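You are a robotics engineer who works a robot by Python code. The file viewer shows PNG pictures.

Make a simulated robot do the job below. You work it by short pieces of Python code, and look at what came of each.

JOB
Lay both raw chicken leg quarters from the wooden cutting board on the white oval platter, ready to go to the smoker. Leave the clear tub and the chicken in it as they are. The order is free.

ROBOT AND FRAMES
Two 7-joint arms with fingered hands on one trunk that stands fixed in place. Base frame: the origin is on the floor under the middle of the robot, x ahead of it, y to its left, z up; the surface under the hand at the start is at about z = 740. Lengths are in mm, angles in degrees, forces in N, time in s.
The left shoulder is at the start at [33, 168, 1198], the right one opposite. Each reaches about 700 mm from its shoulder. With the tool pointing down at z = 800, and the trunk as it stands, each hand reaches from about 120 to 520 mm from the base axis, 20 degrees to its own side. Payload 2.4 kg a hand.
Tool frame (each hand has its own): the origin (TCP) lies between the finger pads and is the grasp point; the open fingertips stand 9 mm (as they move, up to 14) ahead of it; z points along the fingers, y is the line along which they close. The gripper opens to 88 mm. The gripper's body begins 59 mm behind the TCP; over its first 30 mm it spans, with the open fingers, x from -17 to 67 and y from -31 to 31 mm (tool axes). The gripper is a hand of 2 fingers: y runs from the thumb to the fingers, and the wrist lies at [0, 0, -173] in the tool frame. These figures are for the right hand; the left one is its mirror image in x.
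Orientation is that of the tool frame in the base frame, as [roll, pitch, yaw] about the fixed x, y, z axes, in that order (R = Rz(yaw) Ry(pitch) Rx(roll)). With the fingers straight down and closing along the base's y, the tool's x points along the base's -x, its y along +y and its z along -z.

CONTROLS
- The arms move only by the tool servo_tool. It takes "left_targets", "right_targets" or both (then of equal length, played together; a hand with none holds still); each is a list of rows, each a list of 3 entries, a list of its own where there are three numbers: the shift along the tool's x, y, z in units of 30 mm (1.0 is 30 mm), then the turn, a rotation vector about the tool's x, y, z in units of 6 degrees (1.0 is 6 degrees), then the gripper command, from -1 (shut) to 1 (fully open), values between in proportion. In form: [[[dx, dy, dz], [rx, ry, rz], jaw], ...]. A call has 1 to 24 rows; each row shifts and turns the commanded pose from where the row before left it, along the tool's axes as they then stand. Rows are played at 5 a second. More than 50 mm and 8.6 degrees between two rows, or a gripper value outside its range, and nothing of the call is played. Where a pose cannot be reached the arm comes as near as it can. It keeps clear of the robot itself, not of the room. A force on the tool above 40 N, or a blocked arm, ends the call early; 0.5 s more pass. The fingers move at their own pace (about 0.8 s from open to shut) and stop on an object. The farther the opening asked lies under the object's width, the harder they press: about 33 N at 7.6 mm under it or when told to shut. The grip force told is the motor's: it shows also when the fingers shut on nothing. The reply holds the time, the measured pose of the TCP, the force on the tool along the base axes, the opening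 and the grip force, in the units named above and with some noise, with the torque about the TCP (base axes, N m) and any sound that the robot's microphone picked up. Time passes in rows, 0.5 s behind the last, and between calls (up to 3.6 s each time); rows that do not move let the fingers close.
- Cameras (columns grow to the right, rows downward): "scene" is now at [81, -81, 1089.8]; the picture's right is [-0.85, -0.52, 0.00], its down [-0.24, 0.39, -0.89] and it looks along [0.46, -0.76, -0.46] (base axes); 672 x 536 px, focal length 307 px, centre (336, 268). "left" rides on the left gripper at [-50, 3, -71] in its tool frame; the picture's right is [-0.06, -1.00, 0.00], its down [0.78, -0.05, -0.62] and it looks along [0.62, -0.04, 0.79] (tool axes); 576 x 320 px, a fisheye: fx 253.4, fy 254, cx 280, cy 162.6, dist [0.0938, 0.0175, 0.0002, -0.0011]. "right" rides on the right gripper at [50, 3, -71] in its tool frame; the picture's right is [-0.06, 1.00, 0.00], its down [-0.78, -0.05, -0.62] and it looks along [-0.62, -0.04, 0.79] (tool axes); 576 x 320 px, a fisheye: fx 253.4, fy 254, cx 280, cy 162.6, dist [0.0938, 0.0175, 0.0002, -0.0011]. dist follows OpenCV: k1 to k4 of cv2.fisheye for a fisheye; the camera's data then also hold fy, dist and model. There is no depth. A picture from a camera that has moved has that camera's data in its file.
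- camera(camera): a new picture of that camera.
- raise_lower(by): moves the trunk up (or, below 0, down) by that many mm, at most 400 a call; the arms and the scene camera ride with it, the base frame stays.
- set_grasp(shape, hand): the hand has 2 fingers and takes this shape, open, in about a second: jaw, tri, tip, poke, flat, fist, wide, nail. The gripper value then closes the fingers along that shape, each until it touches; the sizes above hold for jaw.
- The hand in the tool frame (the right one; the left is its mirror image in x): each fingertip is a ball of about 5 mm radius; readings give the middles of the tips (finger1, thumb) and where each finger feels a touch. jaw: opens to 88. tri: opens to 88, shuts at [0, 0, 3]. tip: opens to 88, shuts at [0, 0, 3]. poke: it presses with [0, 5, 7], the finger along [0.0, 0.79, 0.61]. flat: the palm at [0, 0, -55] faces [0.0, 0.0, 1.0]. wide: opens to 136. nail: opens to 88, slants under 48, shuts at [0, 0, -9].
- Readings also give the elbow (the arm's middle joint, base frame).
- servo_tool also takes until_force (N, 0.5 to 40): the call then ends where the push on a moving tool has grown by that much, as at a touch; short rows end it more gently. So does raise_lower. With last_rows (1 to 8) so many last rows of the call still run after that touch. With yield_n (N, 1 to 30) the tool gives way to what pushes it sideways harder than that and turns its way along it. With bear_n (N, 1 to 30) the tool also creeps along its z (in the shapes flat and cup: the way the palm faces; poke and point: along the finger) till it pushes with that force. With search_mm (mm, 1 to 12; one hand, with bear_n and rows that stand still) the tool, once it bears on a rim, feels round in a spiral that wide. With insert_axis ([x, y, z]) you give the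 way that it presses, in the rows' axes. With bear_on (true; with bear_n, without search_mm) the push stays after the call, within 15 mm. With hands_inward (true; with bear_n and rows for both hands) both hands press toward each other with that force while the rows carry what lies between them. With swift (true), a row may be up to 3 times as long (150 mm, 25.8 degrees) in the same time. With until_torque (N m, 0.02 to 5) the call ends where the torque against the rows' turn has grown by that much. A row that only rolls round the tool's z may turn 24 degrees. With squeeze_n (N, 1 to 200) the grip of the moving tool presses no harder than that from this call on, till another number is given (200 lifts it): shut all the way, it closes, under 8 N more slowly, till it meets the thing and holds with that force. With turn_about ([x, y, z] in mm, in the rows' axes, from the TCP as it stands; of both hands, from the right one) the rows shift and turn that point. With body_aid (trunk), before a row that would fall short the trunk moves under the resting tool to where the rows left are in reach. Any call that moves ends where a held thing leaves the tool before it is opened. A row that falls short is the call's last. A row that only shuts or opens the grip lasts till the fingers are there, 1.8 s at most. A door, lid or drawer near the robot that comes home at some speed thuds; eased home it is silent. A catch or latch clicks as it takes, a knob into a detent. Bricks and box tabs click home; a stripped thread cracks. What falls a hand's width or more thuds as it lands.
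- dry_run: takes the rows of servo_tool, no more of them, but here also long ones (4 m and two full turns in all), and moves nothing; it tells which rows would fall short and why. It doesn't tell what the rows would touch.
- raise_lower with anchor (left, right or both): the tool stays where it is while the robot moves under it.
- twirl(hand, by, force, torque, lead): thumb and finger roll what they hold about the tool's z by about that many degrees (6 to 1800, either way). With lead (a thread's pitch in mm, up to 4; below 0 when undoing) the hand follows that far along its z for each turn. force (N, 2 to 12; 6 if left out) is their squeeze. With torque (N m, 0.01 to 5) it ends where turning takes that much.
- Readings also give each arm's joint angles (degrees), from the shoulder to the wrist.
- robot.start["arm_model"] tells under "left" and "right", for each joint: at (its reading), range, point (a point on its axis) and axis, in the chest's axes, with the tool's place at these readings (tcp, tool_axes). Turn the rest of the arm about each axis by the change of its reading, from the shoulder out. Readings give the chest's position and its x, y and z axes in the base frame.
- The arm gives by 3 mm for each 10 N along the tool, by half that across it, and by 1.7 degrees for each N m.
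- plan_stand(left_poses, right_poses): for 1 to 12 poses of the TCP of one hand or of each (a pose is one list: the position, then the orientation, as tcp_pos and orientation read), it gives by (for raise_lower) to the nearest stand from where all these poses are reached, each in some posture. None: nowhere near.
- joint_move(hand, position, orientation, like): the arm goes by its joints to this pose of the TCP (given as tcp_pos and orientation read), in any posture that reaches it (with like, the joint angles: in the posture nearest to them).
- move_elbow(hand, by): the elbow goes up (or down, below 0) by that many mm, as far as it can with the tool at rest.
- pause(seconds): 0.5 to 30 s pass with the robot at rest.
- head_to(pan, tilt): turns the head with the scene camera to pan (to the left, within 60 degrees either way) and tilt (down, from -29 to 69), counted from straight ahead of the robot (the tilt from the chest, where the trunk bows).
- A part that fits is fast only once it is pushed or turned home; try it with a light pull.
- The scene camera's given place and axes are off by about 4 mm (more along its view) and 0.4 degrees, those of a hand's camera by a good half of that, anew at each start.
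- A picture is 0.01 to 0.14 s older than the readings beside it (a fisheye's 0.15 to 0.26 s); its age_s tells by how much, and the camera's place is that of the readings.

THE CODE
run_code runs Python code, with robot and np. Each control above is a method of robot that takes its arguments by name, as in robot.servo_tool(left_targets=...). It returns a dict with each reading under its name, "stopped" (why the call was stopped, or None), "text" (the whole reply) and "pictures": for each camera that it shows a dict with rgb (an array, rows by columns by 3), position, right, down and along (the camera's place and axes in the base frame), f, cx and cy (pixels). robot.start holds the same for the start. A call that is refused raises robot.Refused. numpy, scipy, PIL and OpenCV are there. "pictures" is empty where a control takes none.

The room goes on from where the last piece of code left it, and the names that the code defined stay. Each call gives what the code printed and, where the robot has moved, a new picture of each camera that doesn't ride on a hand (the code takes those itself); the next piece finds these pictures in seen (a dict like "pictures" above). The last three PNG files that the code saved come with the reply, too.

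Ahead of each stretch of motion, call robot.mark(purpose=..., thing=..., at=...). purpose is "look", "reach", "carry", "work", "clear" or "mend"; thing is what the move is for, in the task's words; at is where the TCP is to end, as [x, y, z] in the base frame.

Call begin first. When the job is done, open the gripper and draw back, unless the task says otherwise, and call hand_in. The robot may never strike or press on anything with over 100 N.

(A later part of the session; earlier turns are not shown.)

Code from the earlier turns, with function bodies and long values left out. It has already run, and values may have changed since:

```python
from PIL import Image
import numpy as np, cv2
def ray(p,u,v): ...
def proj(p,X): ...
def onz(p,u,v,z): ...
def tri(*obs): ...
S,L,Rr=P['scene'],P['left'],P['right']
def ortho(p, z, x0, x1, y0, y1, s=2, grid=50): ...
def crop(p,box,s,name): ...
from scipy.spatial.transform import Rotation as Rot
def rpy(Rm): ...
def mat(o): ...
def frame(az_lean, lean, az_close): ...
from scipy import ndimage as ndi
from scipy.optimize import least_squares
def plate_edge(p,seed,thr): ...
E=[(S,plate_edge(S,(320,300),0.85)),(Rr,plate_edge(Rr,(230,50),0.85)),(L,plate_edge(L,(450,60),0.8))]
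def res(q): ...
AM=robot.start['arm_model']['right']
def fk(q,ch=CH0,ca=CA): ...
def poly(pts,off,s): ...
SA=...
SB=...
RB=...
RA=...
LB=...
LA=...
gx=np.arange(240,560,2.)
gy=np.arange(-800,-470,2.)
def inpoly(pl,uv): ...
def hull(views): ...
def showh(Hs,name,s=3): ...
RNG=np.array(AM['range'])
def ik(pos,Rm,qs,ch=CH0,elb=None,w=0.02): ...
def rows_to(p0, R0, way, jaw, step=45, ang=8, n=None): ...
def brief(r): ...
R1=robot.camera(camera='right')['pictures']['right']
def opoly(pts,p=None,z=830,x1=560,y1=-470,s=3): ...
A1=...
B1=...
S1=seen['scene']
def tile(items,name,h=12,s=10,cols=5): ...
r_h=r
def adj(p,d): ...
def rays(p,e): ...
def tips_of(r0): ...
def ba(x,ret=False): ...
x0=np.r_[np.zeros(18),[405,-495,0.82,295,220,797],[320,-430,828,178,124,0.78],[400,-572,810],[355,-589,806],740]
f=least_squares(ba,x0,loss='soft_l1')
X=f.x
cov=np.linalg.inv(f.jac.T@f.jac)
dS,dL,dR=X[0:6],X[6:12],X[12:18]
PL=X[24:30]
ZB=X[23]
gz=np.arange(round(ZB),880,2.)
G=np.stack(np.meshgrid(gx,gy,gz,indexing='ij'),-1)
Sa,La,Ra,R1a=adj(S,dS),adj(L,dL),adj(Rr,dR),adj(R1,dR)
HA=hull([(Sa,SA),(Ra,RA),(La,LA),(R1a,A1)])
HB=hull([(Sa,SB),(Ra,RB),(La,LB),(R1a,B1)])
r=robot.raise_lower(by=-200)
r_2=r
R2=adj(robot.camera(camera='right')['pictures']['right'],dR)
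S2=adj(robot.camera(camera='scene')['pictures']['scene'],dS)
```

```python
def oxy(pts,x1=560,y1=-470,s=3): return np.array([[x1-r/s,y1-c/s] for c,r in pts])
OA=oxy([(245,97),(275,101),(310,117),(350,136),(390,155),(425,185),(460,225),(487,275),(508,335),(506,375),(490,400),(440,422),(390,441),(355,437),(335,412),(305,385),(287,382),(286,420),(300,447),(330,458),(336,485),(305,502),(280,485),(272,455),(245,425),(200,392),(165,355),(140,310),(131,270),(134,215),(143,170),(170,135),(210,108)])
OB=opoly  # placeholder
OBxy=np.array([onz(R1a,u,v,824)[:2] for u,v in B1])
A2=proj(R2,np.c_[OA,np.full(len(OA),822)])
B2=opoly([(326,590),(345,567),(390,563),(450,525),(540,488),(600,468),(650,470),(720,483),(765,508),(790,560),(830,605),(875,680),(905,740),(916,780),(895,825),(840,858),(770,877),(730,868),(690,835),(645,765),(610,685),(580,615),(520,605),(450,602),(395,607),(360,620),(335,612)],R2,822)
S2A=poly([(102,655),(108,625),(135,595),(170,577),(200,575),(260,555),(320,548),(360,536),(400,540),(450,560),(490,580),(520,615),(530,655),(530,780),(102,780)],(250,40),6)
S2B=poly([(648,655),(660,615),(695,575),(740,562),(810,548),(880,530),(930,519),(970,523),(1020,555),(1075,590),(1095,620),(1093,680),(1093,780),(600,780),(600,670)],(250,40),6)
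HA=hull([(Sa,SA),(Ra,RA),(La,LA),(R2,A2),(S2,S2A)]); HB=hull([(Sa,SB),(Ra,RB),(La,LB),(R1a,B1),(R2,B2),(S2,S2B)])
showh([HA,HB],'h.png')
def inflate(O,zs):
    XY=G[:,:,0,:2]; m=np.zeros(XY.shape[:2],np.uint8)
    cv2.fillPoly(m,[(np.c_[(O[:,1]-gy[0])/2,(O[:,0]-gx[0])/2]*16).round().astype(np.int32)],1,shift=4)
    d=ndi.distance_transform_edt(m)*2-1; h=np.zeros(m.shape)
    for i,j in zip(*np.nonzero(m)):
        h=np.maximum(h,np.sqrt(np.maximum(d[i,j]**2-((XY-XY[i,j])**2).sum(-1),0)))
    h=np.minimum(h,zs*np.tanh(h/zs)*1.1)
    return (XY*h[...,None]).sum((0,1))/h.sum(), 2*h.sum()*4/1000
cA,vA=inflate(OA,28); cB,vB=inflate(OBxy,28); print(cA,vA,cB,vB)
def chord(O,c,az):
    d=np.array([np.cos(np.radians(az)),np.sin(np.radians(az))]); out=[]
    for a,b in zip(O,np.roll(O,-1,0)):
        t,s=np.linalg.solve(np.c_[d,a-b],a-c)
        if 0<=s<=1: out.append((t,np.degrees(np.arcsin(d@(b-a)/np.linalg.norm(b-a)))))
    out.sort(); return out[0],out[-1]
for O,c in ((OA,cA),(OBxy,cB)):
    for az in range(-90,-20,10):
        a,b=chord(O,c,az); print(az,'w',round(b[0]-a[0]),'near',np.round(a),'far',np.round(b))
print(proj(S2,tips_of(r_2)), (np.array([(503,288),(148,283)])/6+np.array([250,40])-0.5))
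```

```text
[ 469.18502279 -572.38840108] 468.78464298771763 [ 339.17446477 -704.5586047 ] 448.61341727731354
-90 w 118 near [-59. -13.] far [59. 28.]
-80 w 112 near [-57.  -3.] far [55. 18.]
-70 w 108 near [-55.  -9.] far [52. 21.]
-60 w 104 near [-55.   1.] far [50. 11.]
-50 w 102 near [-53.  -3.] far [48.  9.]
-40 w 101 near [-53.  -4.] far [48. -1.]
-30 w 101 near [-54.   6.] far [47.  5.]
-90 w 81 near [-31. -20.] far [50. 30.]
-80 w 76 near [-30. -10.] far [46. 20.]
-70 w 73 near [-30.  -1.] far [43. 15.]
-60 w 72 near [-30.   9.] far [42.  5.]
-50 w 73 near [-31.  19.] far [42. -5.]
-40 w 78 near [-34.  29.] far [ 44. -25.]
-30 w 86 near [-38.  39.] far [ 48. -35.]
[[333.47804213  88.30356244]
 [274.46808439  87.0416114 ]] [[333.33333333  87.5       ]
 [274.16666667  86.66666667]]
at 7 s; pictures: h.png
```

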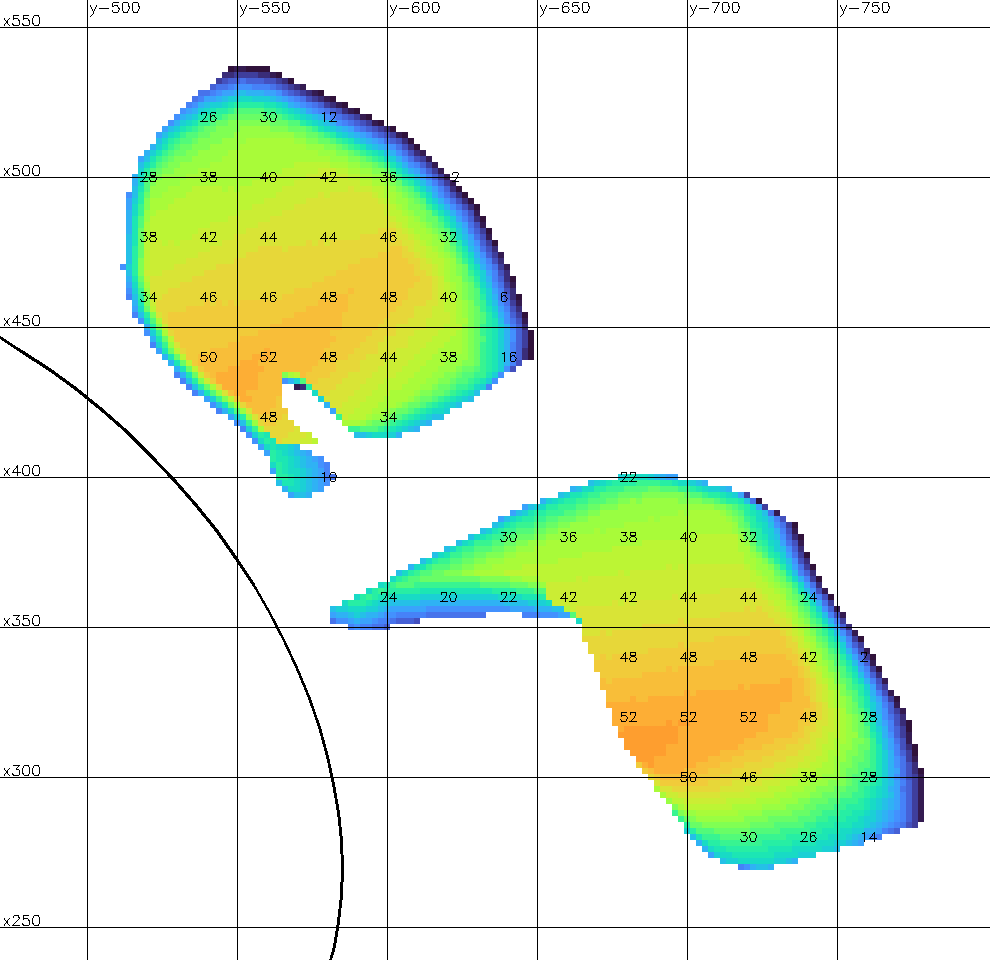

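```python
pc=np.array(r_2['right_tcp_pos']); Rc=mat(r_2['right_orientation'])
for uv in ((140.5,202),(144,158.5),(428,192.5),(421.5,147),(183,300),(385,298)):
    o=Rc.T@(R2['position']-pc); d=Rc.T@ray(R2,*uv); print((o+d*(7-o[0])/d[0]).round(1))
CH=np.array(r_2['chest position']); CA2=np.array(r_2['chest axes']).T
SH=CH+CA2@np.array(AM['point'][1]); print('shoulder',SH, fk(np.array(r_2['right_joint angles']),CH,CA2)[0])
def frame2(phi,alpha,beta):
    a,b,p=np.radians([alpha,beta,phi]); h=np.array([np.cos(p),np.sin(p),0]); t=np.array([-np.sin(p),np.cos(p),0]); up=np.array([0,0,1.])
    y=h*np.cos(b)+up*np.sin(b); z0=h*np.sin(b)-up*np.cos(b); z=z0*np.cos(a)+t*np.sin(a)
    return np.stack([np.cross(y,z),y,z],1)
tt=np.linspace(0,2*np.pi,720); th=PL[5]; u=PL[3]*np.cos(tt); v=PL[4]*np.sin(tt)
RIM=np.c_[PL[0]+u*np.cos(th)-v*np.sin(th),PL[1]+u*np.sin(th)+v*np.cos(th),np.full(720,PL[2])]
def finger(gap,sgn):
    base=np.array([22,-64.]); J=np.array([[22,-64],[39,-33],[46.5,-12],[49,3.]])-base
    L_=np.linalg.norm(J[-1]); a=np.arcsin((gap/2+5.5-22)/L_)-np.arctan2(*J[-1])
    J=J@np.array([[np.cos(a),-np.sin(a)],[np.sin(a),np.cos(a)]])+base
    pts=np.concatenate([np.linspace(J[i],J[i+1],6) for i in range(3)])
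    return np.c_[np.zeros(len(pts)),sgn*pts[:,0],pts[:,1]]
print(finger(136,1)[-1],finger(104,1)[-1])
from scipy.spatial.distance import cdist
for phi in (-45,-55,-62,-70):
    a_,b_=chord(OA,cA,phi); d=np.array([np.cos(np.radians(phi)),np.sin(np.radians(phi))]); c=cA+d*(a_[0]+b_[0])/2; w=b_[0]-a_[0]
    for alpha in (0,15,25,35):
        for beta in np.arange(0,30,.5):
            Rg=frame2(phi,alpha,beta); pg=np.r_[c,806.5-(Rg@finger(w,-1)[-1])[2]]
            if np.linalg.norm(pg-173*Rg[:,2]-SH)<519: break
        F=pg+finger(w+18,-1)@Rg.T
        print(phi,alpha,'beta',beta,'tcp',pg.round(),'far tip z',(pg+Rg@finger(w,1)[-1])[2].round(),'rim clr',cdist(F,RIM).min().round(1))
```

```text
[  7.  -34.6 -33.9]
[  7.  -42.3 -15. ]
[  7.   36.6 -34.4]
[  7.   43.3 -15.6]
[  7.  -15.9 -57.9]
[  7.   18.7 -58.2]
shoulder [  60.97055 -167.09625  996.13335] [ 439.47875073 -548.88760929  923.12169384]
[  0.          73.5        -13.34676713] [ 0.         57.5        -1.08934907]
-45 0 beta 18.5 tcp [ 467. -570.  824.] far tip z 842.0 rim clr 15.8
-45 15 beta 19.5 tcp [ 467. -570.  825.] far tip z 844.0 rim clr 16.2
-45 25 beta 22.5 tcp [ 467. -570.  828.] far tip z 849.0 rim clr 17.2
-45 35 beta 27.0 tcp [ 467. -570.  832.] far tip z 857.0 rim clr 19.1
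-55 0 beta 18.5 tcp [ 468. -570.  824.] far tip z 843.0 rim clr 16.7
-55 15 beta 17.0 tcp [ 468. -570.  822.] far tip z 840.0 rim clr 15.9
-55 25 beta 17.5 tcp [ 468. -570.  823.] far tip z 841.0 rim clr 15.9
-55 35 beta 19.0 tcp [ 468. -570.  824.] far tip z 844.0 rim clr 16.3
-62 0 beta 19.5 tcp [ 468. -570.  825.] far tip z 845.0 rim clr 18.4
-62 15 beta 15.5 tcp [ 468. -570.  821.] far tip z 837.0 rim clr 16.7
-62 25 beta 14.0 tcp [ 468. -570.  819.] far tip z 835.0 rim clr 16.2
-62 35 beta 14.5 tcp [ 468. -570.  820.] far tip z 836.0 rim clr 16.0
-70 0 beta 21.0 tcp [ 469. -571.  826.] far tip z 849.0 rim clr 22.0
-70 15 beta 14.0 tcp [ 469. -571.  819.] far tip z 835.0 rim clr 19.4
-70 25 beta 11.0 tcp [ 469. -571.  816.] far tip z 829.0 rim clr 18.4
-70 35 beta 9.5 tcp [ 469. -571.  815.] far tip z 826.0 rim clr 17.7
at 7 s; pictures: none, as the robot has not moved
```

```python
def model(O,H):
    XY=G[:,:,0,:2]; m=np.zeros(XY.shape[:2],np.uint8)
    cv2.fillPoly(m,[(np.c_[(O[:,1]-gy[0])/2,(O[:,0]-gx[0])/2]*16).round().astype(np.int32)],1,shift=4)
    d=ndi.distance_transform_edt(m)*2-1; h=np.zeros(m.shape)
    for i,j in zip(*np.nonzero(m)): h=np.maximum(h,np.sqrt(np.maximum(d[i,j]**2-((XY-XY[i,j])**2).sum(-1),0)))
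    h=32*np.tanh(h/32)*1.05
    V=(G[...,2]<822+h[...,None])&(G[...,2]>822-0.85*h[...,None])&(m[...,None]>0)&ndi.binary_dilation(H,iterations=1)
    sd=ndi.gaussian_filter((ndi.distance_transform_edt(~V)-ndi.distance_transform_edt(V))*2,1.5)
    return sd
SDA=model(OA,HA); SDB=model(OBxy,HB)
def sdf(sd,Pts): return ndi.map_coordinates(sd,((np.atleast_2d(Pts)-G[0,0,0])/2).T,order=1,mode='nearest')
def contact(sd,pg,Rg,sgn,g0):
    rad=np.linspace(8.5,5.5,18)
    for g in np.arange(g0,10,-1.):
        F=pg+finger(g,sgn)@Rg.T; d=sdf(sd,F)-rad; k=d.argmin()
        if d[k]<0:
            n=np.array([(sdf(sd,F[k]+e)-sdf(sd,F[k]-e))[0] for e in np.eye(3)*2]); n/=np.linalg.norm(n)
            return g,k,F[k]-n*rad[k],n
def evalg(sd,O,com,phi,alpha,off=0,lim=520,g0=136):
    t=np.array([-np.sin(np.radians(phi)),np.cos(np.radians(phi))]); c0=com+off*t
    a_,b_=chord(O,c0,phi); d=np.array([np.cos(np.radians(phi)),np.sin(np.radians(phi))]); c=c0+d*(a_[0]+b_[0])/2; w=b_[0]-a_[0]
    for beta in np.arange(0,45,.5):
        Rg=frame2(phi,alpha,beta); pg=np.r_[c,806.5-(Rg@finger(w,-1)[-1])[2]]
        if np.linalg.norm(pg-173*Rg[:,2]-SH)<lim: break
    n_=contact(sd,pg,Rg,-1,g0); f_=contact(sd,pg,Rg,1,g0); l=f_[2]-n_[2]; l/=np.linalg.norm(l)
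    lever=np.cross(np.r_[com,824]-n_[2],[0,0,-1.])@l
    print(phi,alpha,off,'beta',beta,pg.round(),'gaps',n_[0],f_[0],'link',n_[1],f_[1],'mis',np.degrees(np.arccos([-n_[3]@l,f_[3]@l])).round(),'z',n_[2][2].round(),f_[2][2].round(),'lever',lever.round())
    return pg,Rg
for phi,al in ((-45,0),(-35,-10),(-50,10),(-55,15),(-62,15),(-62,25),(-66,27),(-70,25),(-70,35),(-80,35),(-90,38)):
    evalg(SDA,OA,cA,phi,al)
print()
for phi,al in ((-63,0),(-55,0),(-50,-10),(-70,10),(-75,15),(-80,25)):
    evalg(SDB,OBxy,cB,phi,al,g0=110)
```

```text
-45 0 0 beta 18.0 [ 467. -570.  824.] gaps 109.0 95.0 link 10 16 mis [18. 25.] z 826.0 838.0 lever 0.0
-35 -10 0 beta 17.0 [ 467. -571.  823.] gaps 109.0 96.0 link 10 16 mis [20. 26.] z 825.0 837.0 lever 1.0
-50 10 0 beta 17.5 [ 468. -570.  823.] gaps 110.0 96.0 link 9 16 mis [23. 29.] z 829.0 838.0 lever -2.0
-55 15 0 beta 16.5 [ 468. -570.  822.] gaps 112.0 98.0 link 9 16 mis [22. 31.] z 829.0 836.0 lever -3.0
-62 15 0 beta 15.0 [ 468. -570.  820.] gaps 115.0 103.0 link 9 15 mis [23. 36.] z 829.0 837.0 lever -4.0
-62 25 0 beta 14.0 [ 468. -570.  819.] gaps 114.0 106.0 link 9 10 mis [29. 40.] z 828.0 844.0 lever -9.0
-66 27 0 beta 12.0 [ 468. -571.  817.] gaps 118.0 114.0 link 8 9 mis [35. 48.] z 831.0 845.0 lever -12.0
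-70 25 0 beta 11.0 [ 469. -571.  816.] gaps 121.0 119.0 link 8 9 mis [34. 48.] z 832.0 845.0 lever -12.0
-70 35 0 beta 9.0 [ 469. -571.  814.] gaps 121.0 129.0 link 7 8 mis [41. 47.] z 832.0 844.0 lever -18.0
-80 35 0 beta 3.0 [ 469. -571.  807.] gaps 136.0 136.0 link 4 5 mis [52. 59.] z 838.0 838.0 lever -23.0
-90 38 0 beta 0.0 [ 469. -573.  802.] gaps 136.0 136.0 link 4 5 mis [51. 59.] z 835.0 829.0 lever -24.0

-63 0 0 beta 32.5 [ 342. -710.  833.] gaps 80.0 55.0 link 15 17 mis [ 9. 20.] z 813.0 841.0 lever -0.0
-55 0 0 beta 32.5 [ 342. -709.  834.] gaps 81.0 55.0 link 15 17 mis [15. 23.] z 813.0 841.0 lever -1.0
-50 -10 0 beta 30.5 [ 343. -709.  832.] gaps 81.0 58.0 link 15 17 mis [19. 22.] z 813.0 840.0 lever -1.0
-70 10 0 beta 32.0 [ 342. -711.  833.] gaps 81.0 55.0 link 15 17 mis [ 4. 21.] z 813.0 841.0 lever -0.0
-75 15 0 beta 31.0 [ 341. -712.  833.] gaps 81.0 56.0 link 15 17 mis [ 3. 26.] z 813.0 840.0 lever 0.0
-80 25 0 beta 30.0 [ 341. -712.  832.] gaps 82.0 58.0 link 15 17 mis [ 7. 29.] z 813.0 840.0 lever 0.0
at 7 s; pictures: none, as the robot has not moved
```

```python
def ik2(pos,Rm,qs,elb=None,w=0.02,we=0.1):
    def r(q):
        t,Rt,pts=fk(q,CH,CA2)
        e=[t+OFF-pos,3*np.degrees(Rot.from_matrix(Rm.T@Rt).as_rotvec()),w*(q-qs)]
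        if elb is not None: e.append([we*(pts[3][2]-elb)])
        return np.concatenate(e)
    f=least_squares(r,np.clip(qs,RNG[:,0]+1.1,RNG[:,1]-1.1),bounds=(RNG[:,0]+1,RNG[:,1]-1))
    t,Rt,pts=fk(f.x,CH,CA2)
    return f.x,np.linalg.norm(t+OFF-pos),pts
qc=np.array(r_2['right_joint angles']); OFF=pc-fk(qc,CH,CA2)[0]; print(OFF)
RGA=frame2(-45,0,18.5); PGA=np.array([465.5,-568.5,824.]); PPA=PGA+[0,0,56]
for elb in (980,1010,1030):
    q,e,pts=ik2(PPA,RGA,qc,elb); print(q.round(),round(e,1),pts[3].round())
    for s in np.linspace(0,1,6):
        t,Rt,pts=fk(qc+(q-qc)*s,CH,CA2); t=t+OFF
        print('   ',t.round(),(t+Rt@[0,73,-13]).round(),(t+Rt@[0,-73,-13]).round())
rows=rows_to(pc,Rc,[(PPA,RGA),(PGA,RGA)],0.7); print(len(rows)); print(robot.dry_run(right_targets=rows)['text'])
for b in (15,16,17):
    rows=rows_to(pc,Rc,[(PPA,RGA),(PGA,frame2(-45,0,b))],0.7); print(b,robot.dry_run(right_targets=rows)['text'])
for elb in (850,900,950,1000):
    q2,e,pts=ik2(np.array([372,-385,835.]),RGA,q,elb); print(q2.round(),round(e,1),pts[3].round())
```

```text
[ 3.02124927 -3.51239071 -2.52169384]
[ 86.  53. -23.  35.  33. -92.  10.] 0.0 [ 232. -377.  980.]
    [ 442. -552.  921.] [ 389. -602.  932.] [ 488. -495.  933.]
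    [ 450. -555.  911.] [ 414. -617.  931.] [ 479. -487.  914.]
    [ 457. -558.  902.] [ 441. -625.  929.] [ 465. -485.  898.]
    [ 461. -561.  894.] [ 468. -628.  926.] [ 448. -489.  885.]
    [ 464. -565.  886.] [ 492. -624.  922.] [ 430. -500.  876.]
    [ 465. -568.  880.] [ 512. -615.  915.] [ 414. -517.  869.]
[ 98.  60. -67.  35.  66. -84.  17.] 0.0 [ 218. -389. 1004.]
    [ 442. -552.  921.] [ 389. -602.  932.] [ 488. -495.  933.]
    [ 462. -542.  909.] [ 429. -605.  930.] [ 486. -472.  912.]
    [ 473. -538.  898.] [ 464. -606.  926.] [ 474. -464.  895.]
    [ 476. -541.  889.] [ 489. -606.  921.] [ 457. -469.  881.]
    [ 474. -551.  882.] [ 505. -609.  917.] [ 436. -488.  873.]
    [ 466. -569.  880.] [ 512. -615.  916.] [ 414. -517.  869.]
[110.  61. -95.  35.  84. -78.  19.] 0.0 [ 214. -390. 1021.]
    [ 442. -552.  921.] [ 389. -602.  932.] [ 488. -495.  933.]
    [ 472. -530.  909.] [ 443. -595.  931.] [ 493. -459.  912.]
    [ 486. -520.  896.] [ 482. -588.  924.] [ 483. -446.  893.]
    [ 489. -523.  885.] [ 507. -587.  916.] [ 465. -453.  878.]
    [ 481. -540.  879.] [ 516. -596.  912.] [ 441. -478.  870.]
    [ 465. -568.  880.] [ 512. -615.  916.] [ 414. -517.  869.]
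14
every row is in reach
right fingertips at the last pose, as now bent (base frame): [[500.0, -602.0, 836.0], [434.0, -536.0, 805.0]]
15 every row is in reach
right fingertips at the last pose, as now bent (base frame): [[500.0, -602.0, 833.0], [433.0, -535.0, 808.0]]
16 every row is in reach
right fingertips at the last pose, as now bent (base frame): [[500.0, -602.0, 834.0], [433.0, -535.0, 807.0]]
17 every row is in reach
right fingertips at the last pose, as now bent (base frame): [[500.0, -602.0, 834.0], [433.0, -535.0, 806.0]]
[  24.   60.    7.  116.   52. -114.   59.] 0.3 [ 121. -403.  875.]
[  23.   67.    3.  116.   58. -108.   63.] 0.0 [ 112. -416.  901.]
[ 24.  79.  -6. 116.  67. -96.  70.] 0.1 [ 101. -432.  951.]
[ 111.   88. -100.  116.   73.  -85.   74.] 0.0 [  97. -436.  998.]
at 7 s; pictures: scene
```

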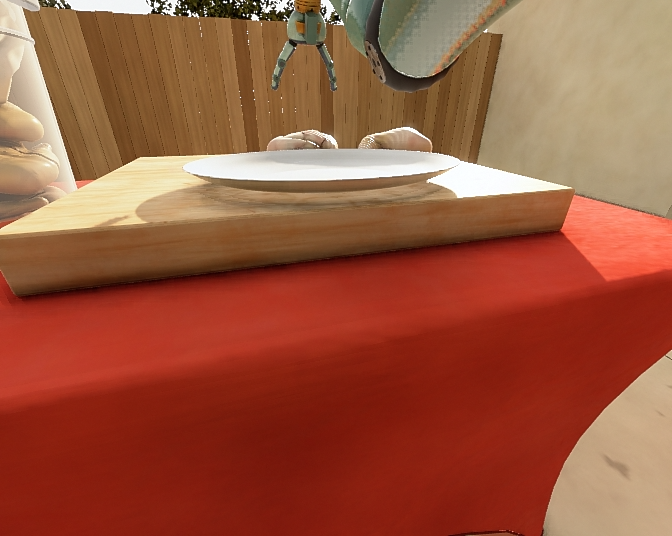

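```python
for b in (8,11,13,14):
    rows=rows_to(pc,Rc,[(PPA,RGA),(PGA,frame2(-45,0,b))],0.7); print(b,robot.dry_run(right_targets=rows)['text'].split('\n')[0])
RGA=frame2(-45,0,17); PGA=np.array([465.5,-568.5,822.5]); PPA=PGA+[0,0,52]
def state(r): return np.array(r['right_tcp_pos']),mat(r['right_orientation'])
robot.mark(purpose='reach',thing='folded chicken leg quarter on the cutting board',at=PPA.tolist())
r=robot.set_grasp(shape='wide',hand='right'); brief(r)
p,Rm=state(r)
r=robot.servo_tool(right_targets=rows_to(p,Rm,[(PPA,RGA)],0.75)); brief(r); r_3=r
R3=adj(robot.camera(camera='right')['pictures']['right'],dR)
def overlay(p,sets,name,s=2,box=None):
    im=np.array(Image.fromarray(p['rgb']).resize((p['rgb'].shape[1]*s,p['rgb'].shape[0]*s),Image.BICUBIC))
    for Pts,col in sets:
        for u,v in proj(p,np.atleast_2d(Pts)):
            cv2.circle(im,(int((u+.5)*s),int((v+.5)*s)),2,col,-1)
    im=Image.fromarray(im)
    if box: im=im.crop([b*s for b in box])
    im.save(name)
overlay(R3,[(np.c_[OA,np.full(len(OA),822)],(0,0,255)),(RIM[::6],(0,160,0)),(tips_of(r),(255,255,0)),(PGA+np.array(r['right_fingertips'])@RGA.T,(255,0,0))],'r3.png')
S3=adj(robot.camera(camera='scene')['pictures']['scene'],dS); crop(S3,(230,40,450,200),6,'s3.png')
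```

```text
8 right hand would fall short: row 13, 14 (row 13: the arm is stretched; short by 7.0 mm and 1.0 degrees; no clear posture reaches the last pose from here; it does with the tool turned by [-21.0, -21.0, 0.0] degrees about the base axes; with body_aid the robot looks for a place from which the rows are in reach)
11 right hand would fall short: row 14 (row 14: the arm is stretched; short by 25.0 mm and 3.0 degrees; no clear posture reaches the last pose from here; it does with the tool turned by [0.0, -30.0, 4.0] degrees about the base axes; with body_aid the robot looks for a place from which the rows are in reach)
13 right hand would fall short: row 14 (row 14: the arm is stretched; short by 15.0 mm and 2.0 degrees; the last pose is in reach with the trunk moved by -50.0 mm; with body_aid the robot looks for a place from which the rows are in reach)
14 right hand would fall short: row 14 (row 14: the arm is stretched; short by 7.0 mm and 1.0 degrees; another posture of the arm reaches the last pose; with body_aid the robot looks for a place from which the rows are in reach)
{'stopped': None, 'time_s': 7.9, 'left_tcp_pos': [352.4, -61.9, 1009.9], 'left_force': [-0.1, -1.2, -0.2], 'right_tcp_pos': [442.7, -552.1, 920.1], 'right_orientation': [-179.9, -24.8, -42.9], 'right_force': [-0.2, 0.8, -0.3], 'right_ft_torque': [0.0, -0.01, 0.0], 'right_finger_gap': 135.2, 'right_grasp_force': 0.0, 'right_shape': 'wide', 'right_fingertips': [[0.4, 70.6, -11.5], [0.0, -72.2, -13.1]], 'right_joint angles': [69.1, 57.7, -5.7, 63.1, 32.4, -103.3, 104.6], 'right_elbow': [202.0, -394.1, 944.8], 'chest position': [44.9, -1.5, 998.5], 'chest axes': [[0.9859, 0.0003, -0.1675], [0.0, 1.0, 0.002], [0.1675, -0.002, 0.9859]]}
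{'stopped': None, 'time_s': 10.9, 'left_tcp_pos': [352.3, -63.7, 1009.5], 'left_force': [-1.0, 0.2, 0.0], 'right_tcp_pos': [466.0, -570.4, 874.5], 'right_orientation': [162.9, 0.1, 45.1], 'right_force': [-0.1, -0.3, -0.3], 'right_ft_torque': [-0.01, 0.04, -0.01], 'right_finger_gap': 118.3, 'right_grasp_force': 0.1, 'right_shape': 'wide', 'right_fingertips': [[0.1, 63.5, -6.1], [0.0, -64.7, -6.3]], 'right_joint angles': [89.6, 52.3, -27.2, 28.4, 33.9, -90.0, 8.4], 'right_elbow': [235.6, -375.4, 990.2], 'chest position': [45.1, -1.5, 998.5], 'chest axes': [[0.9858, 0.0003, -0.1676], [0.0, 1.0, 0.002], [0.1677, -0.0019, 0.9858]]}
at 11 s; pictures: scene, r3.png, s3.png
```

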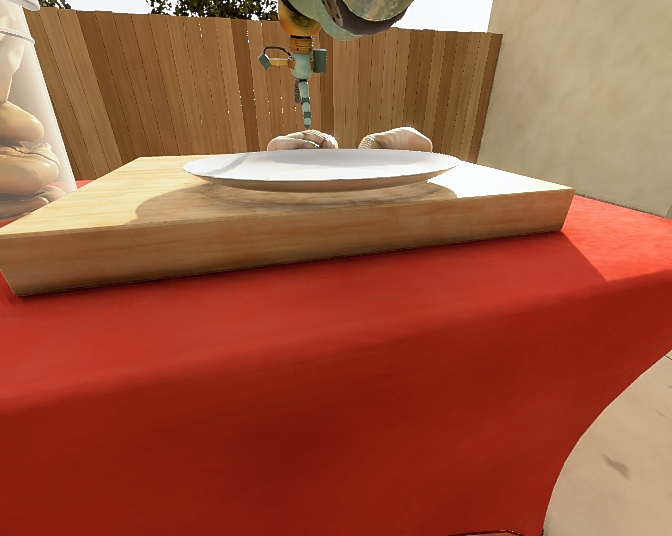

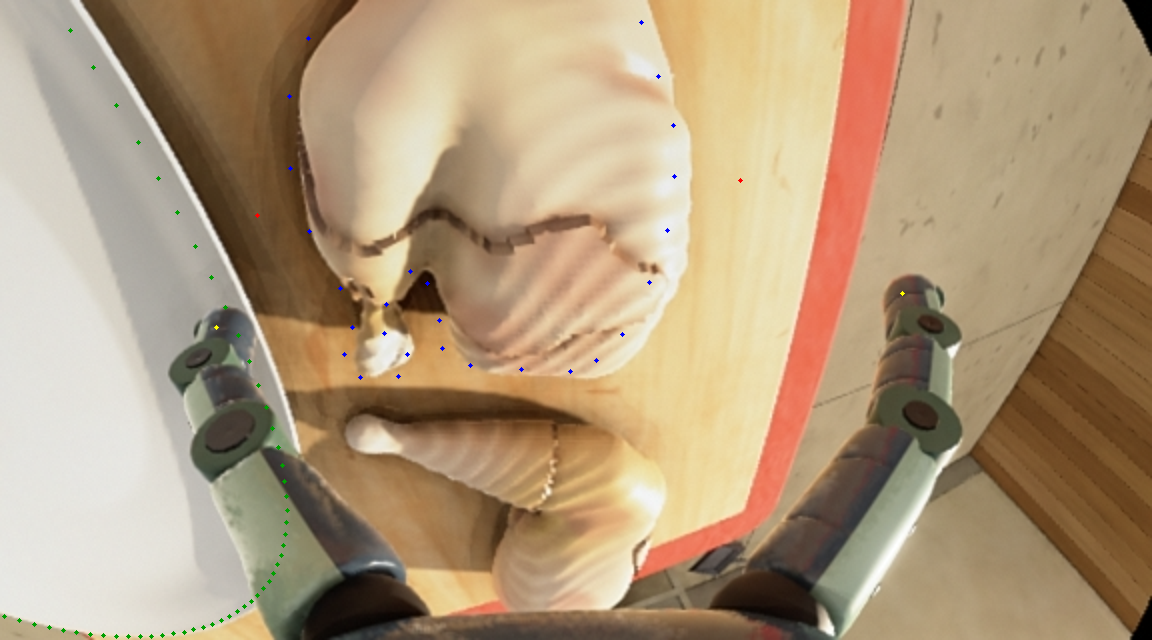

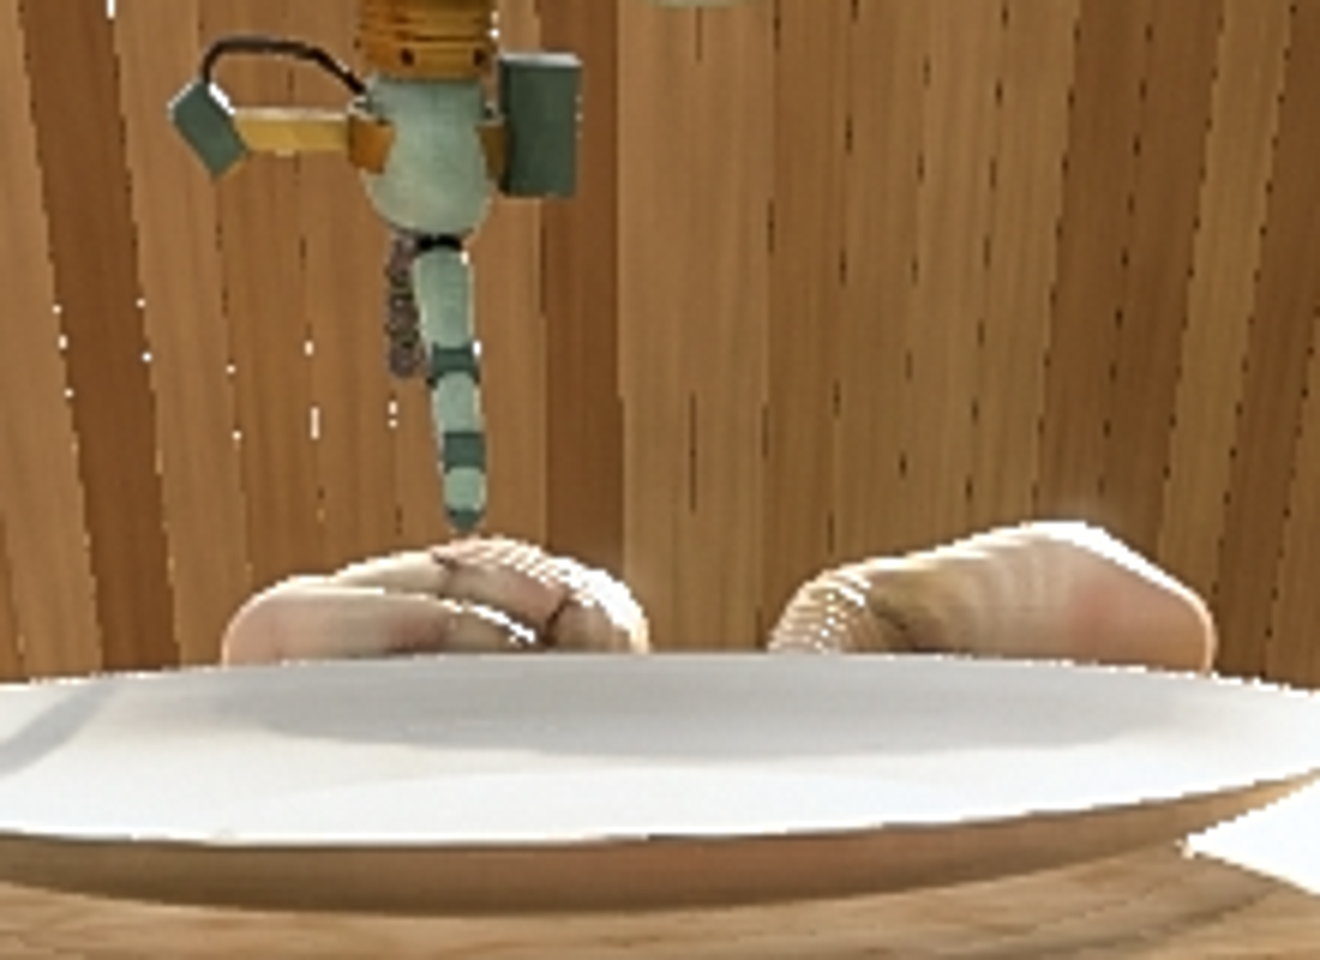

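```python
def unadj(p,d):
    q=dict(p); B2=np.stack([p['right'],p['down'],p['along']],1); B=B2@Rot.from_rotvec(np.radians(d[3:6])).as_matrix().T
    q['position']=p['position']-B@d[:3]; q['right'],q['down'],q['along']=B.T; return q
R2r,R3r=unadj(R2,dR),unadj(R3,dR)
def rim_pts(p,sel):
    # subpixel rim: strongest fall of blue along the outward normal near the predicted rim
    uv=proj(p,RIM); b=cv2.GaussianBlur(p['rgb'][...,2].astype(np.float32),(0,0),0.7); c=proj(p,PL[:3]); out=[]
    for i in range(0,719,4):
        if not sel(*uv[i]): continue
        t=uv[i+1]-uv[i]; n=np.array([t[1],-t[0]])/np.linalg.norm(t); n*=np.sign(n@(uv[i]-c))
        s=np.arange(-14,16,.25); Q=uv[i]+s[:,None]*n; v=ndi.map_coordinates(b,[Q[:,1],Q[:,0]],order=1)
        out.append(Q[np.gradient(v).argmin()])
    return np.array(out)
e2=rim_pts(R2,lambda u,v:(185<u<385 and v<230) or (u>450 and 240<v<300))
e3=rim_pts(R3,lambda u,v:8<v<135 and u>10)
e1=rim_pts(R1a,lambda u,v:200<u<365)
tile([('R2 A',R2,341,142),('R2 B',R2,388,163),('R3 A',R3,192,174),('R3 B',R3,183,217),('R2 skin',R2,281,52),('R3 skin',R3,293,109),('R2 g',R2,274,110),('R3 g',R3,218,106),('R3 t',R3,112,167),('R3 t',R3,454,149)],'t.png',h=20,s=6)
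def ba2(x):
    o=[ba(x[:37])]; pl=x[24:30]; dR_=x[12:18]
    r1=adj(R1,dR_); r2=adj(adj(R2r,dR_),x[37:43]); r3=adj(adj(R3r,dR_),x[43:49])
    for p,e in ((r1,e1),(r2,e2),(r3,e3)):
        d=rays(p,e); X=p['position']+d*((pl[2]-p['position'][2])/d[:,2])[:,None]; th=pl[5]
        a=(X[:,0]-pl[0])*np.cos(th)+(X[:,1]-pl[1])*np.sin(th); b=-(X[:,0]-pl[0])*np.sin(th)+(X[:,1]-pl[1])*np.cos(th)
        o.append((np.hypot(a/pl[3],b/pl[4])-1)*130/1.5)
    for p,X_,uv in ((r2,x[30:33],(340.5,142)),(r3,x[30:33],(191.5,174)),(r2,x[33:36],(388,163)),(r3,x[33:36],(183,216.5))): o.append((proj(p,X_)-uv)/1.2)
    o.append((proj(r2,tips_of(r_2))-np.array([(407,137),(156,148.5)])).ravel()/2.5)
    o.append((proj(r3,tips_of(r_3))-np.array([(453.5,149),(112,167)])).ravel()/2.5)
    o.append(x[37:49]/np.array([.7,.7,.7,.15,.15,.15]*2))
    return np.concatenate([np.ravel(k) for k in o])
f=least_squares(ba2,np.r_[X,np.zeros(12)],loss='soft_l1'); X2=f.x
print(X2[:18].reshape(3,6).round(2),X2[37:].round(2)); print('board',X2[18:24].round(2),'plate',X2[24:30].round(2),'bones',X2[30:36].round(1)); print(np.abs(f.fun).mean(),f.fun[-28:].round(1))
dS,dL,dR=X2[0:6],X2[6:12],X2[12:18]; PL=X2[24:30]; ZB=X2[23]
R2=adj(adj(R2r,dR),X2[37:43]); R3=adj(adj(R3r,dR),X2[43:49]); R1a=adj(R1,dR)
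th=PL[5]; u=PL[3]*np.cos(tt); v=PL[4]*np.sin(tt)
RIM=np.c_[PL[0]+u*np.cos(th)-v*np.sin(th),PL[1]+u*np.sin(th)+v*np.cos(th),np.full(720,PL[2])]
OA=np.array([onz(R2,u,v,822)[:2] for u,v in A2]); OBxy=np.array([onz(R1a,u,v,824)[:2] for u,v in B1])
cA,_=inflate(OA,28); cB,_=inflate(OBxy,28); print(cA,cB,chord(OA,cA,-45))
overlay(R3,[(np.c_[OA,np.full(len(OA),822)],(0,0,255)),(RIM[::6],(0,160,0)),(tips_of(r_3),(255,255,0)),(PGA+np.array(r_3['right_fingertips'])@RGA.T,(255,0,0))],'r3.png')
print('rim clr',cdist(PGA+finger(118,-1)@RGA.T,RIM).min(), cdist((PGA+finger(118,-1)@RGA.T)[-1:,:2],RIM[:,:2]).min())
```

```text
[[ 0.11  4.66 -4.63 -0.25 -0.31 -0.21]
 [-2.22  1.27 -5.02 -0.01  0.42  0.31]
 [-0.22  2.35 -0.84  0.46  0.03 -0.59]] [ 0.2  -0.17 -1.04 -0.04  0.07  0.   -1.02 -0.69 -0.34  0.04 -0.11  0.07]
board [ 407.65 -500.22    0.84  304.39  227.77  795.7 ] plate [ 320.38 -436.19  824.72  178.73  125.06    0.78] bones [ 400.7 -573.7  813.9  355.6 -591.9  805. ]
0.5132272294397733 [ 0.2 -0.5 -0.8 -0.1  0.4 -0.5 -0.4 -0.1  0.7 -1.6 -0.7 -0.5  0.1  0.3 -0.6 -1.   0.3 -0.2 -1.5 -0.3  0.4  0.  -1.5 -1.  -0.5  0.2 -0.7  0.5]
[ 469.9806936  -573.57082163] [ 341.49253423 -707.38567552] ((np.float64(-53.92490202395872), np.float64(1.1273582320854172)), (np.float64(47.81189066736736), np.float64(4.9451847589642295)))
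rim clr 9.694635447134882 7.940315649130265
at 11 s; pictures: t.png, r3.png
```

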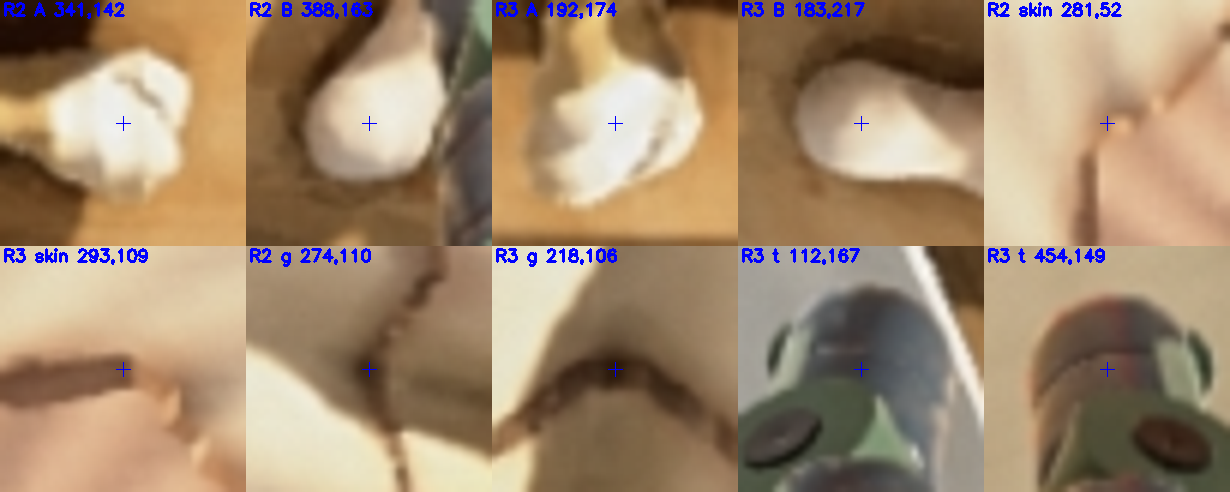

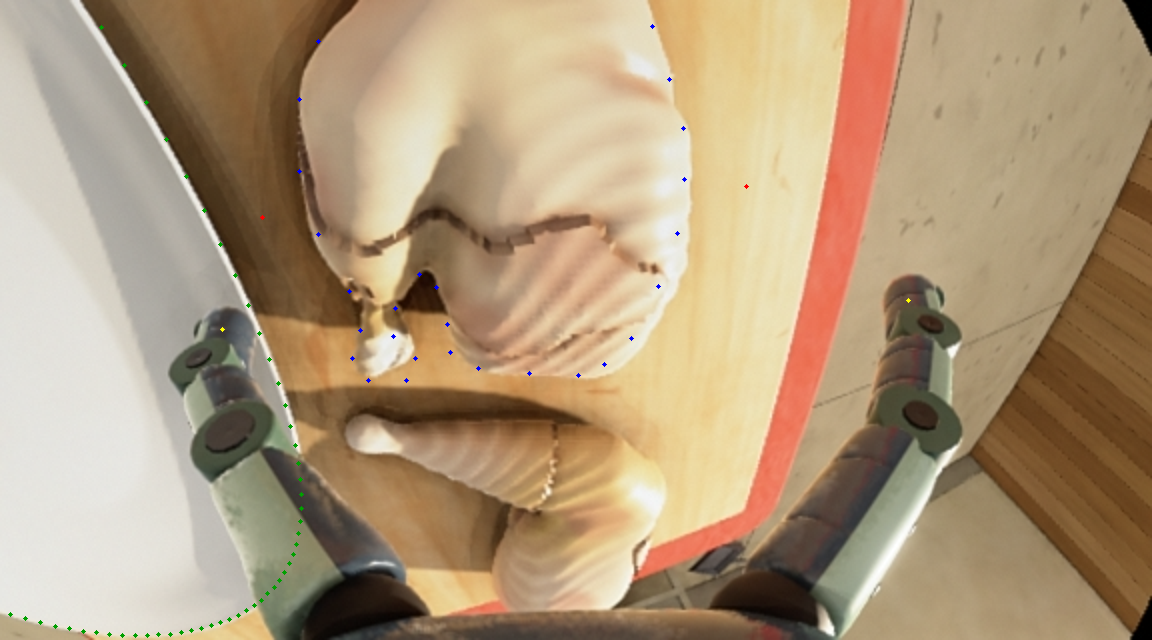

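```python
PGA=np.array([467,-571,820.5]); p,Rm=state(r_3)
robot.mark(purpose='reach',thing='folded chicken leg quarter on the cutting board',at=PGA.tolist())
r=robot.servo_tool(right_targets=rows_to(p,Rm,[(PGA+[0,0,35],RGA),(PGA,RGA)],0.69,step=12),until_force=6); brief(r)
if r['stopped'] is None and abs(r['right_tcp_pos'][2]-PGA[2])<4:
    r=robot.servo_tool(right_targets=[[[0,0,0],[0,0,0],-1]]*3); print(r['text'])
r_4=r
R4=adj(robot.camera(camera='right')['pictures']['right'],dR); crop(R4,(0,0,576,320),2,'r4.png')
S4=adj(robot.camera(camera='scene')['pictures']['scene'],dS); crop(S4,(230,60,450,200),6,'s4.png')
```

```text
{'stopped': None, 'time_s': 13.4, 'left_tcp_pos': [352.4, -63.7, 1009.5], 'left_force': [-0.2, -0.4, 0.6], 'right_tcp_pos': [466.2, -568.4, 818.6], 'right_orientation': [163.0, 0.0, 45.0], 'right_force': [-0.1, 0.7, -0.5], 'right_ft_torque': [0.02, -0.01, 0.01], 'right_finger_gap': 115.2, 'right_grasp_force': 0.1, 'right_shape': 'wide', 'right_fingertips': [[-0.1, 63.1, -5.3], [-0.4, -63.7, -5.9]], 'right_joint angles': [78.0, 52.9, -23.6, 32.2, 37.5, -84.8, 11.0], 'right_elbow': [227.0, -375.2, 956.0], 'chest position': [45.1, -1.5, 998.5], 'chest axes': [[0.9858, 0.0003, -0.1676], [0.0, 1.0, 0.002], [0.1676, -0.002, 0.9858]]}
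time_s: 15.1
left_tcp_pos: [352.3, -63.7, 1009.5]
left_orientation: [179.9, -0.1, 180.0]
left_force: [0.3, 0.1, -0.2]
left_mean force: [0.12, -0.02, 0.08]
left_ft_torque: [-0.02, 0.0, -0.03]
left_finger_gap: 88.0
left_grasp_force: 0.0
left_shape: jaw
left_fingertips: [[0.8, 49.5, 3.2], [0.4, -50.1, 2.4]]
left_joint angles: [114.5, 4.6, -67.3, 87.9, -74.7, 113.6, -0.5]
left_elbow: [319.1, 163.1, 1075.4]
right_tcp_pos: [466.1, -568.3, 818.9]
right_orientation: [162.9, 0.0, 45.0]
right_force: [0.6, -0.1, 0.6]
right_mean force: [-0.43, 0.01, 0.7]
right_ft_torque: [0.0, -0.01, -0.05]
right_finger_gap: 94.3
right_grasp_force: 22.8
right_shape: wide
right_fingertips: [[-0.3, 54.1, 0.9], [-0.4, -53.1, 0.6]]
right_joint angles: [78.0, 52.9, -23.7, 32.2, 37.5, -84.8, 10.9]
right_elbow: [227.0, -375.2, 956.0]
right joints allow a turn about the tool's z of: [170.0, -180.0]
trunk travel left (down, up): [-228.0, 622.0]
chest position: [45.0, -1.3, 998.5]
chest axes: [[0.9859, 0.0003, -0.1675], [0.0, 1.0, 0.0018], [0.1675, -0.0018, 0.9859]]
head pan, tilt: [-58.5, 27.0]
at 15 s; pictures: scene, r4.png, s4.png
```

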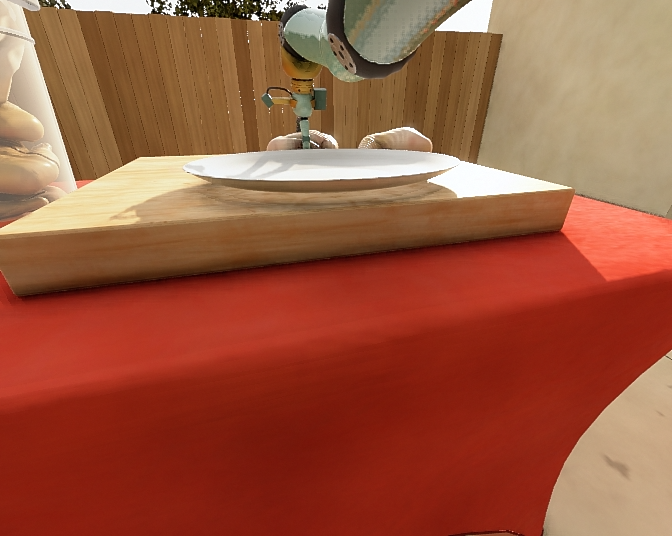

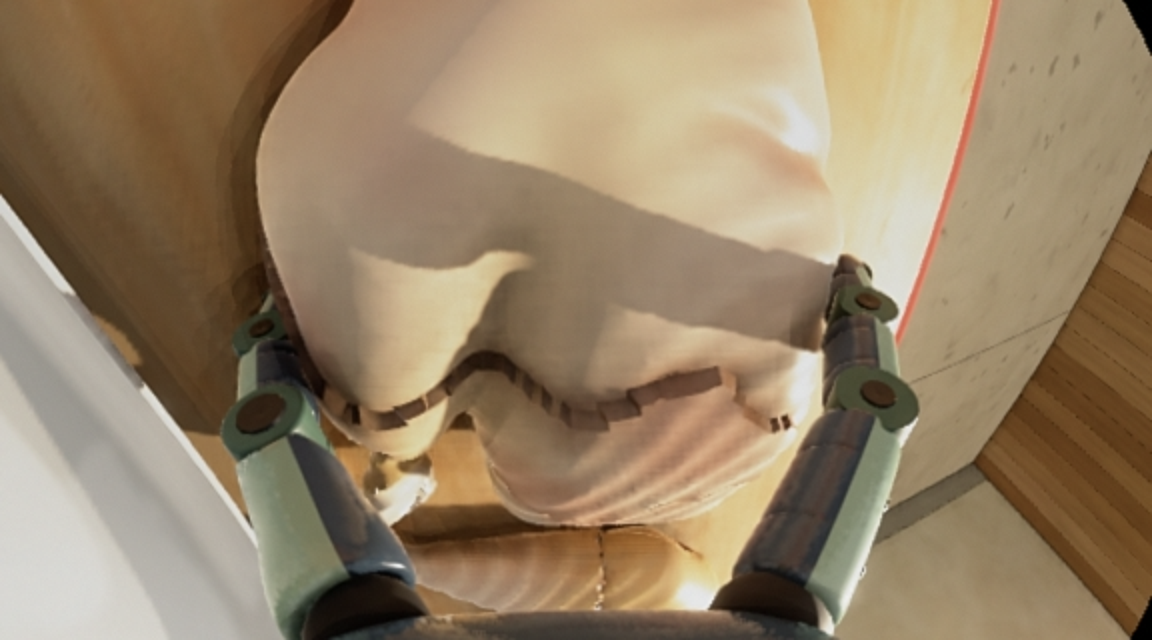

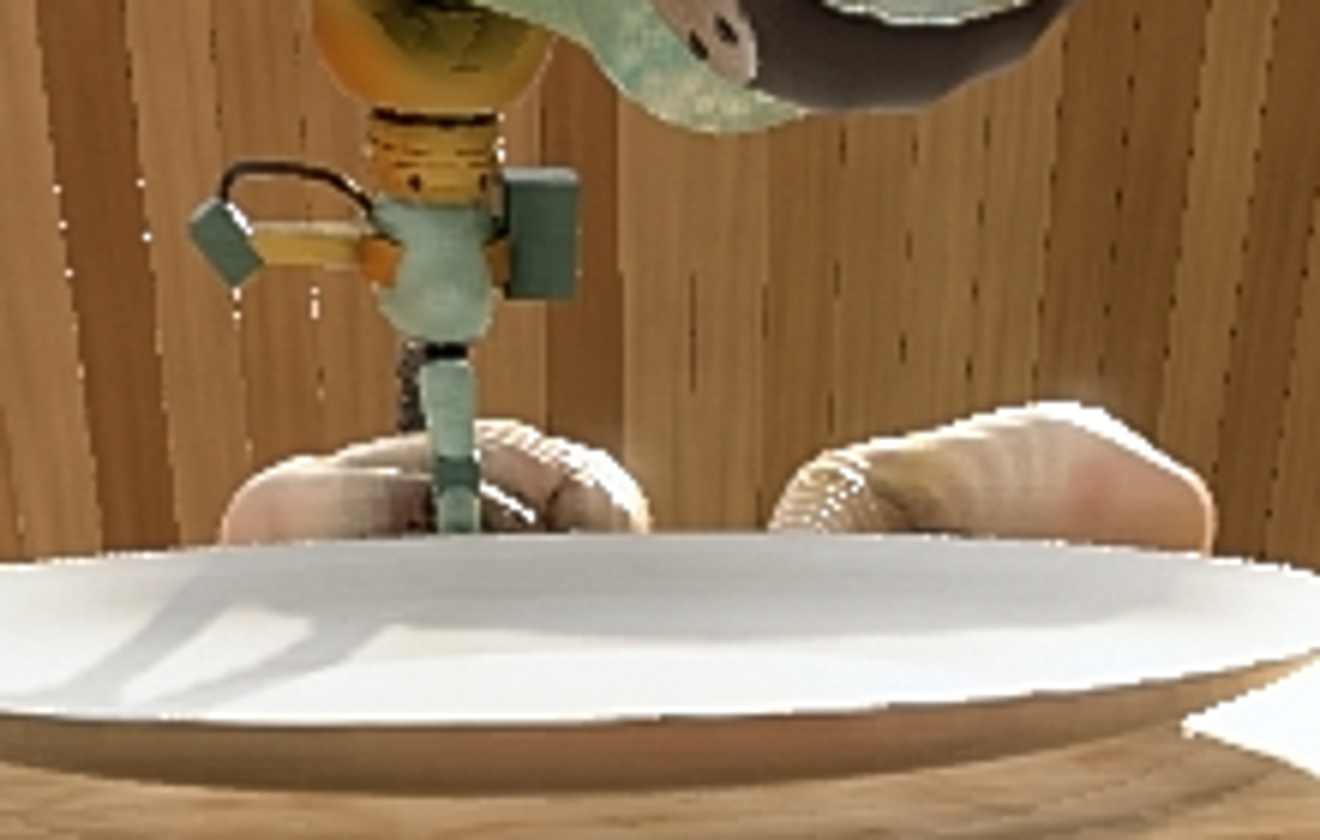

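```python
p,Rm=state(r_4); PUP=p+[0,0,55]
robot.mark(purpose='carry',thing='folded chicken leg quarter to the platter',at=PUP.tolist())
r=robot.servo_tool(right_targets=rows_to(p,Rm,[(p+[0,0,12],Rm),(PUP,Rm)],-1,n=[2,3])); brief(r); r_5=r
R5=adj(robot.camera(camera='right')['pictures']['right'],dR); crop(R5,(0,0,576,320),2,'r5.png')
S5=adj(robot.camera(camera='scene')['pictures']['scene'],dS); crop(S5,(230,60,450,200),6,'s5.png')
```

```text
{'stopped': None, 'time_s': 17.3, 'left_tcp_pos': [352.4, -63.8, 1009.5], 'left_force': [-0.1, 0.6, -0.6], 'right_tcp_pos': [466.0, -570.2, 875.9], 'right_orientation': [163.0, 0.0, 45.0], 'right_force': [-0.1, -0.5, -4.8], 'right_ft_torque': [0.01, 0.01, 0.01], 'right_finger_gap': 30.4, 'right_grasp_force': 33.1, 'right_shape': 'wide', 'right_fingertips': [[-0.4, 25.3, 5.2], [0.6, -9.0, -2.6]], 'right_joint angles': [89.4, 52.3, -26.1, 29.3, 33.1, -90.9, 8.6], 'right_elbow': [238.1, -377.1, 988.1], 'chest position': [45.0, -2.7, 997.9], 'chest axes': [[0.9858, 0.0004, -0.168], [0.0, 1.0, 0.0025], [0.168, -0.0025, 0.9858]]}
at 17 s; pictures: scene, r5.png, s5.png
```

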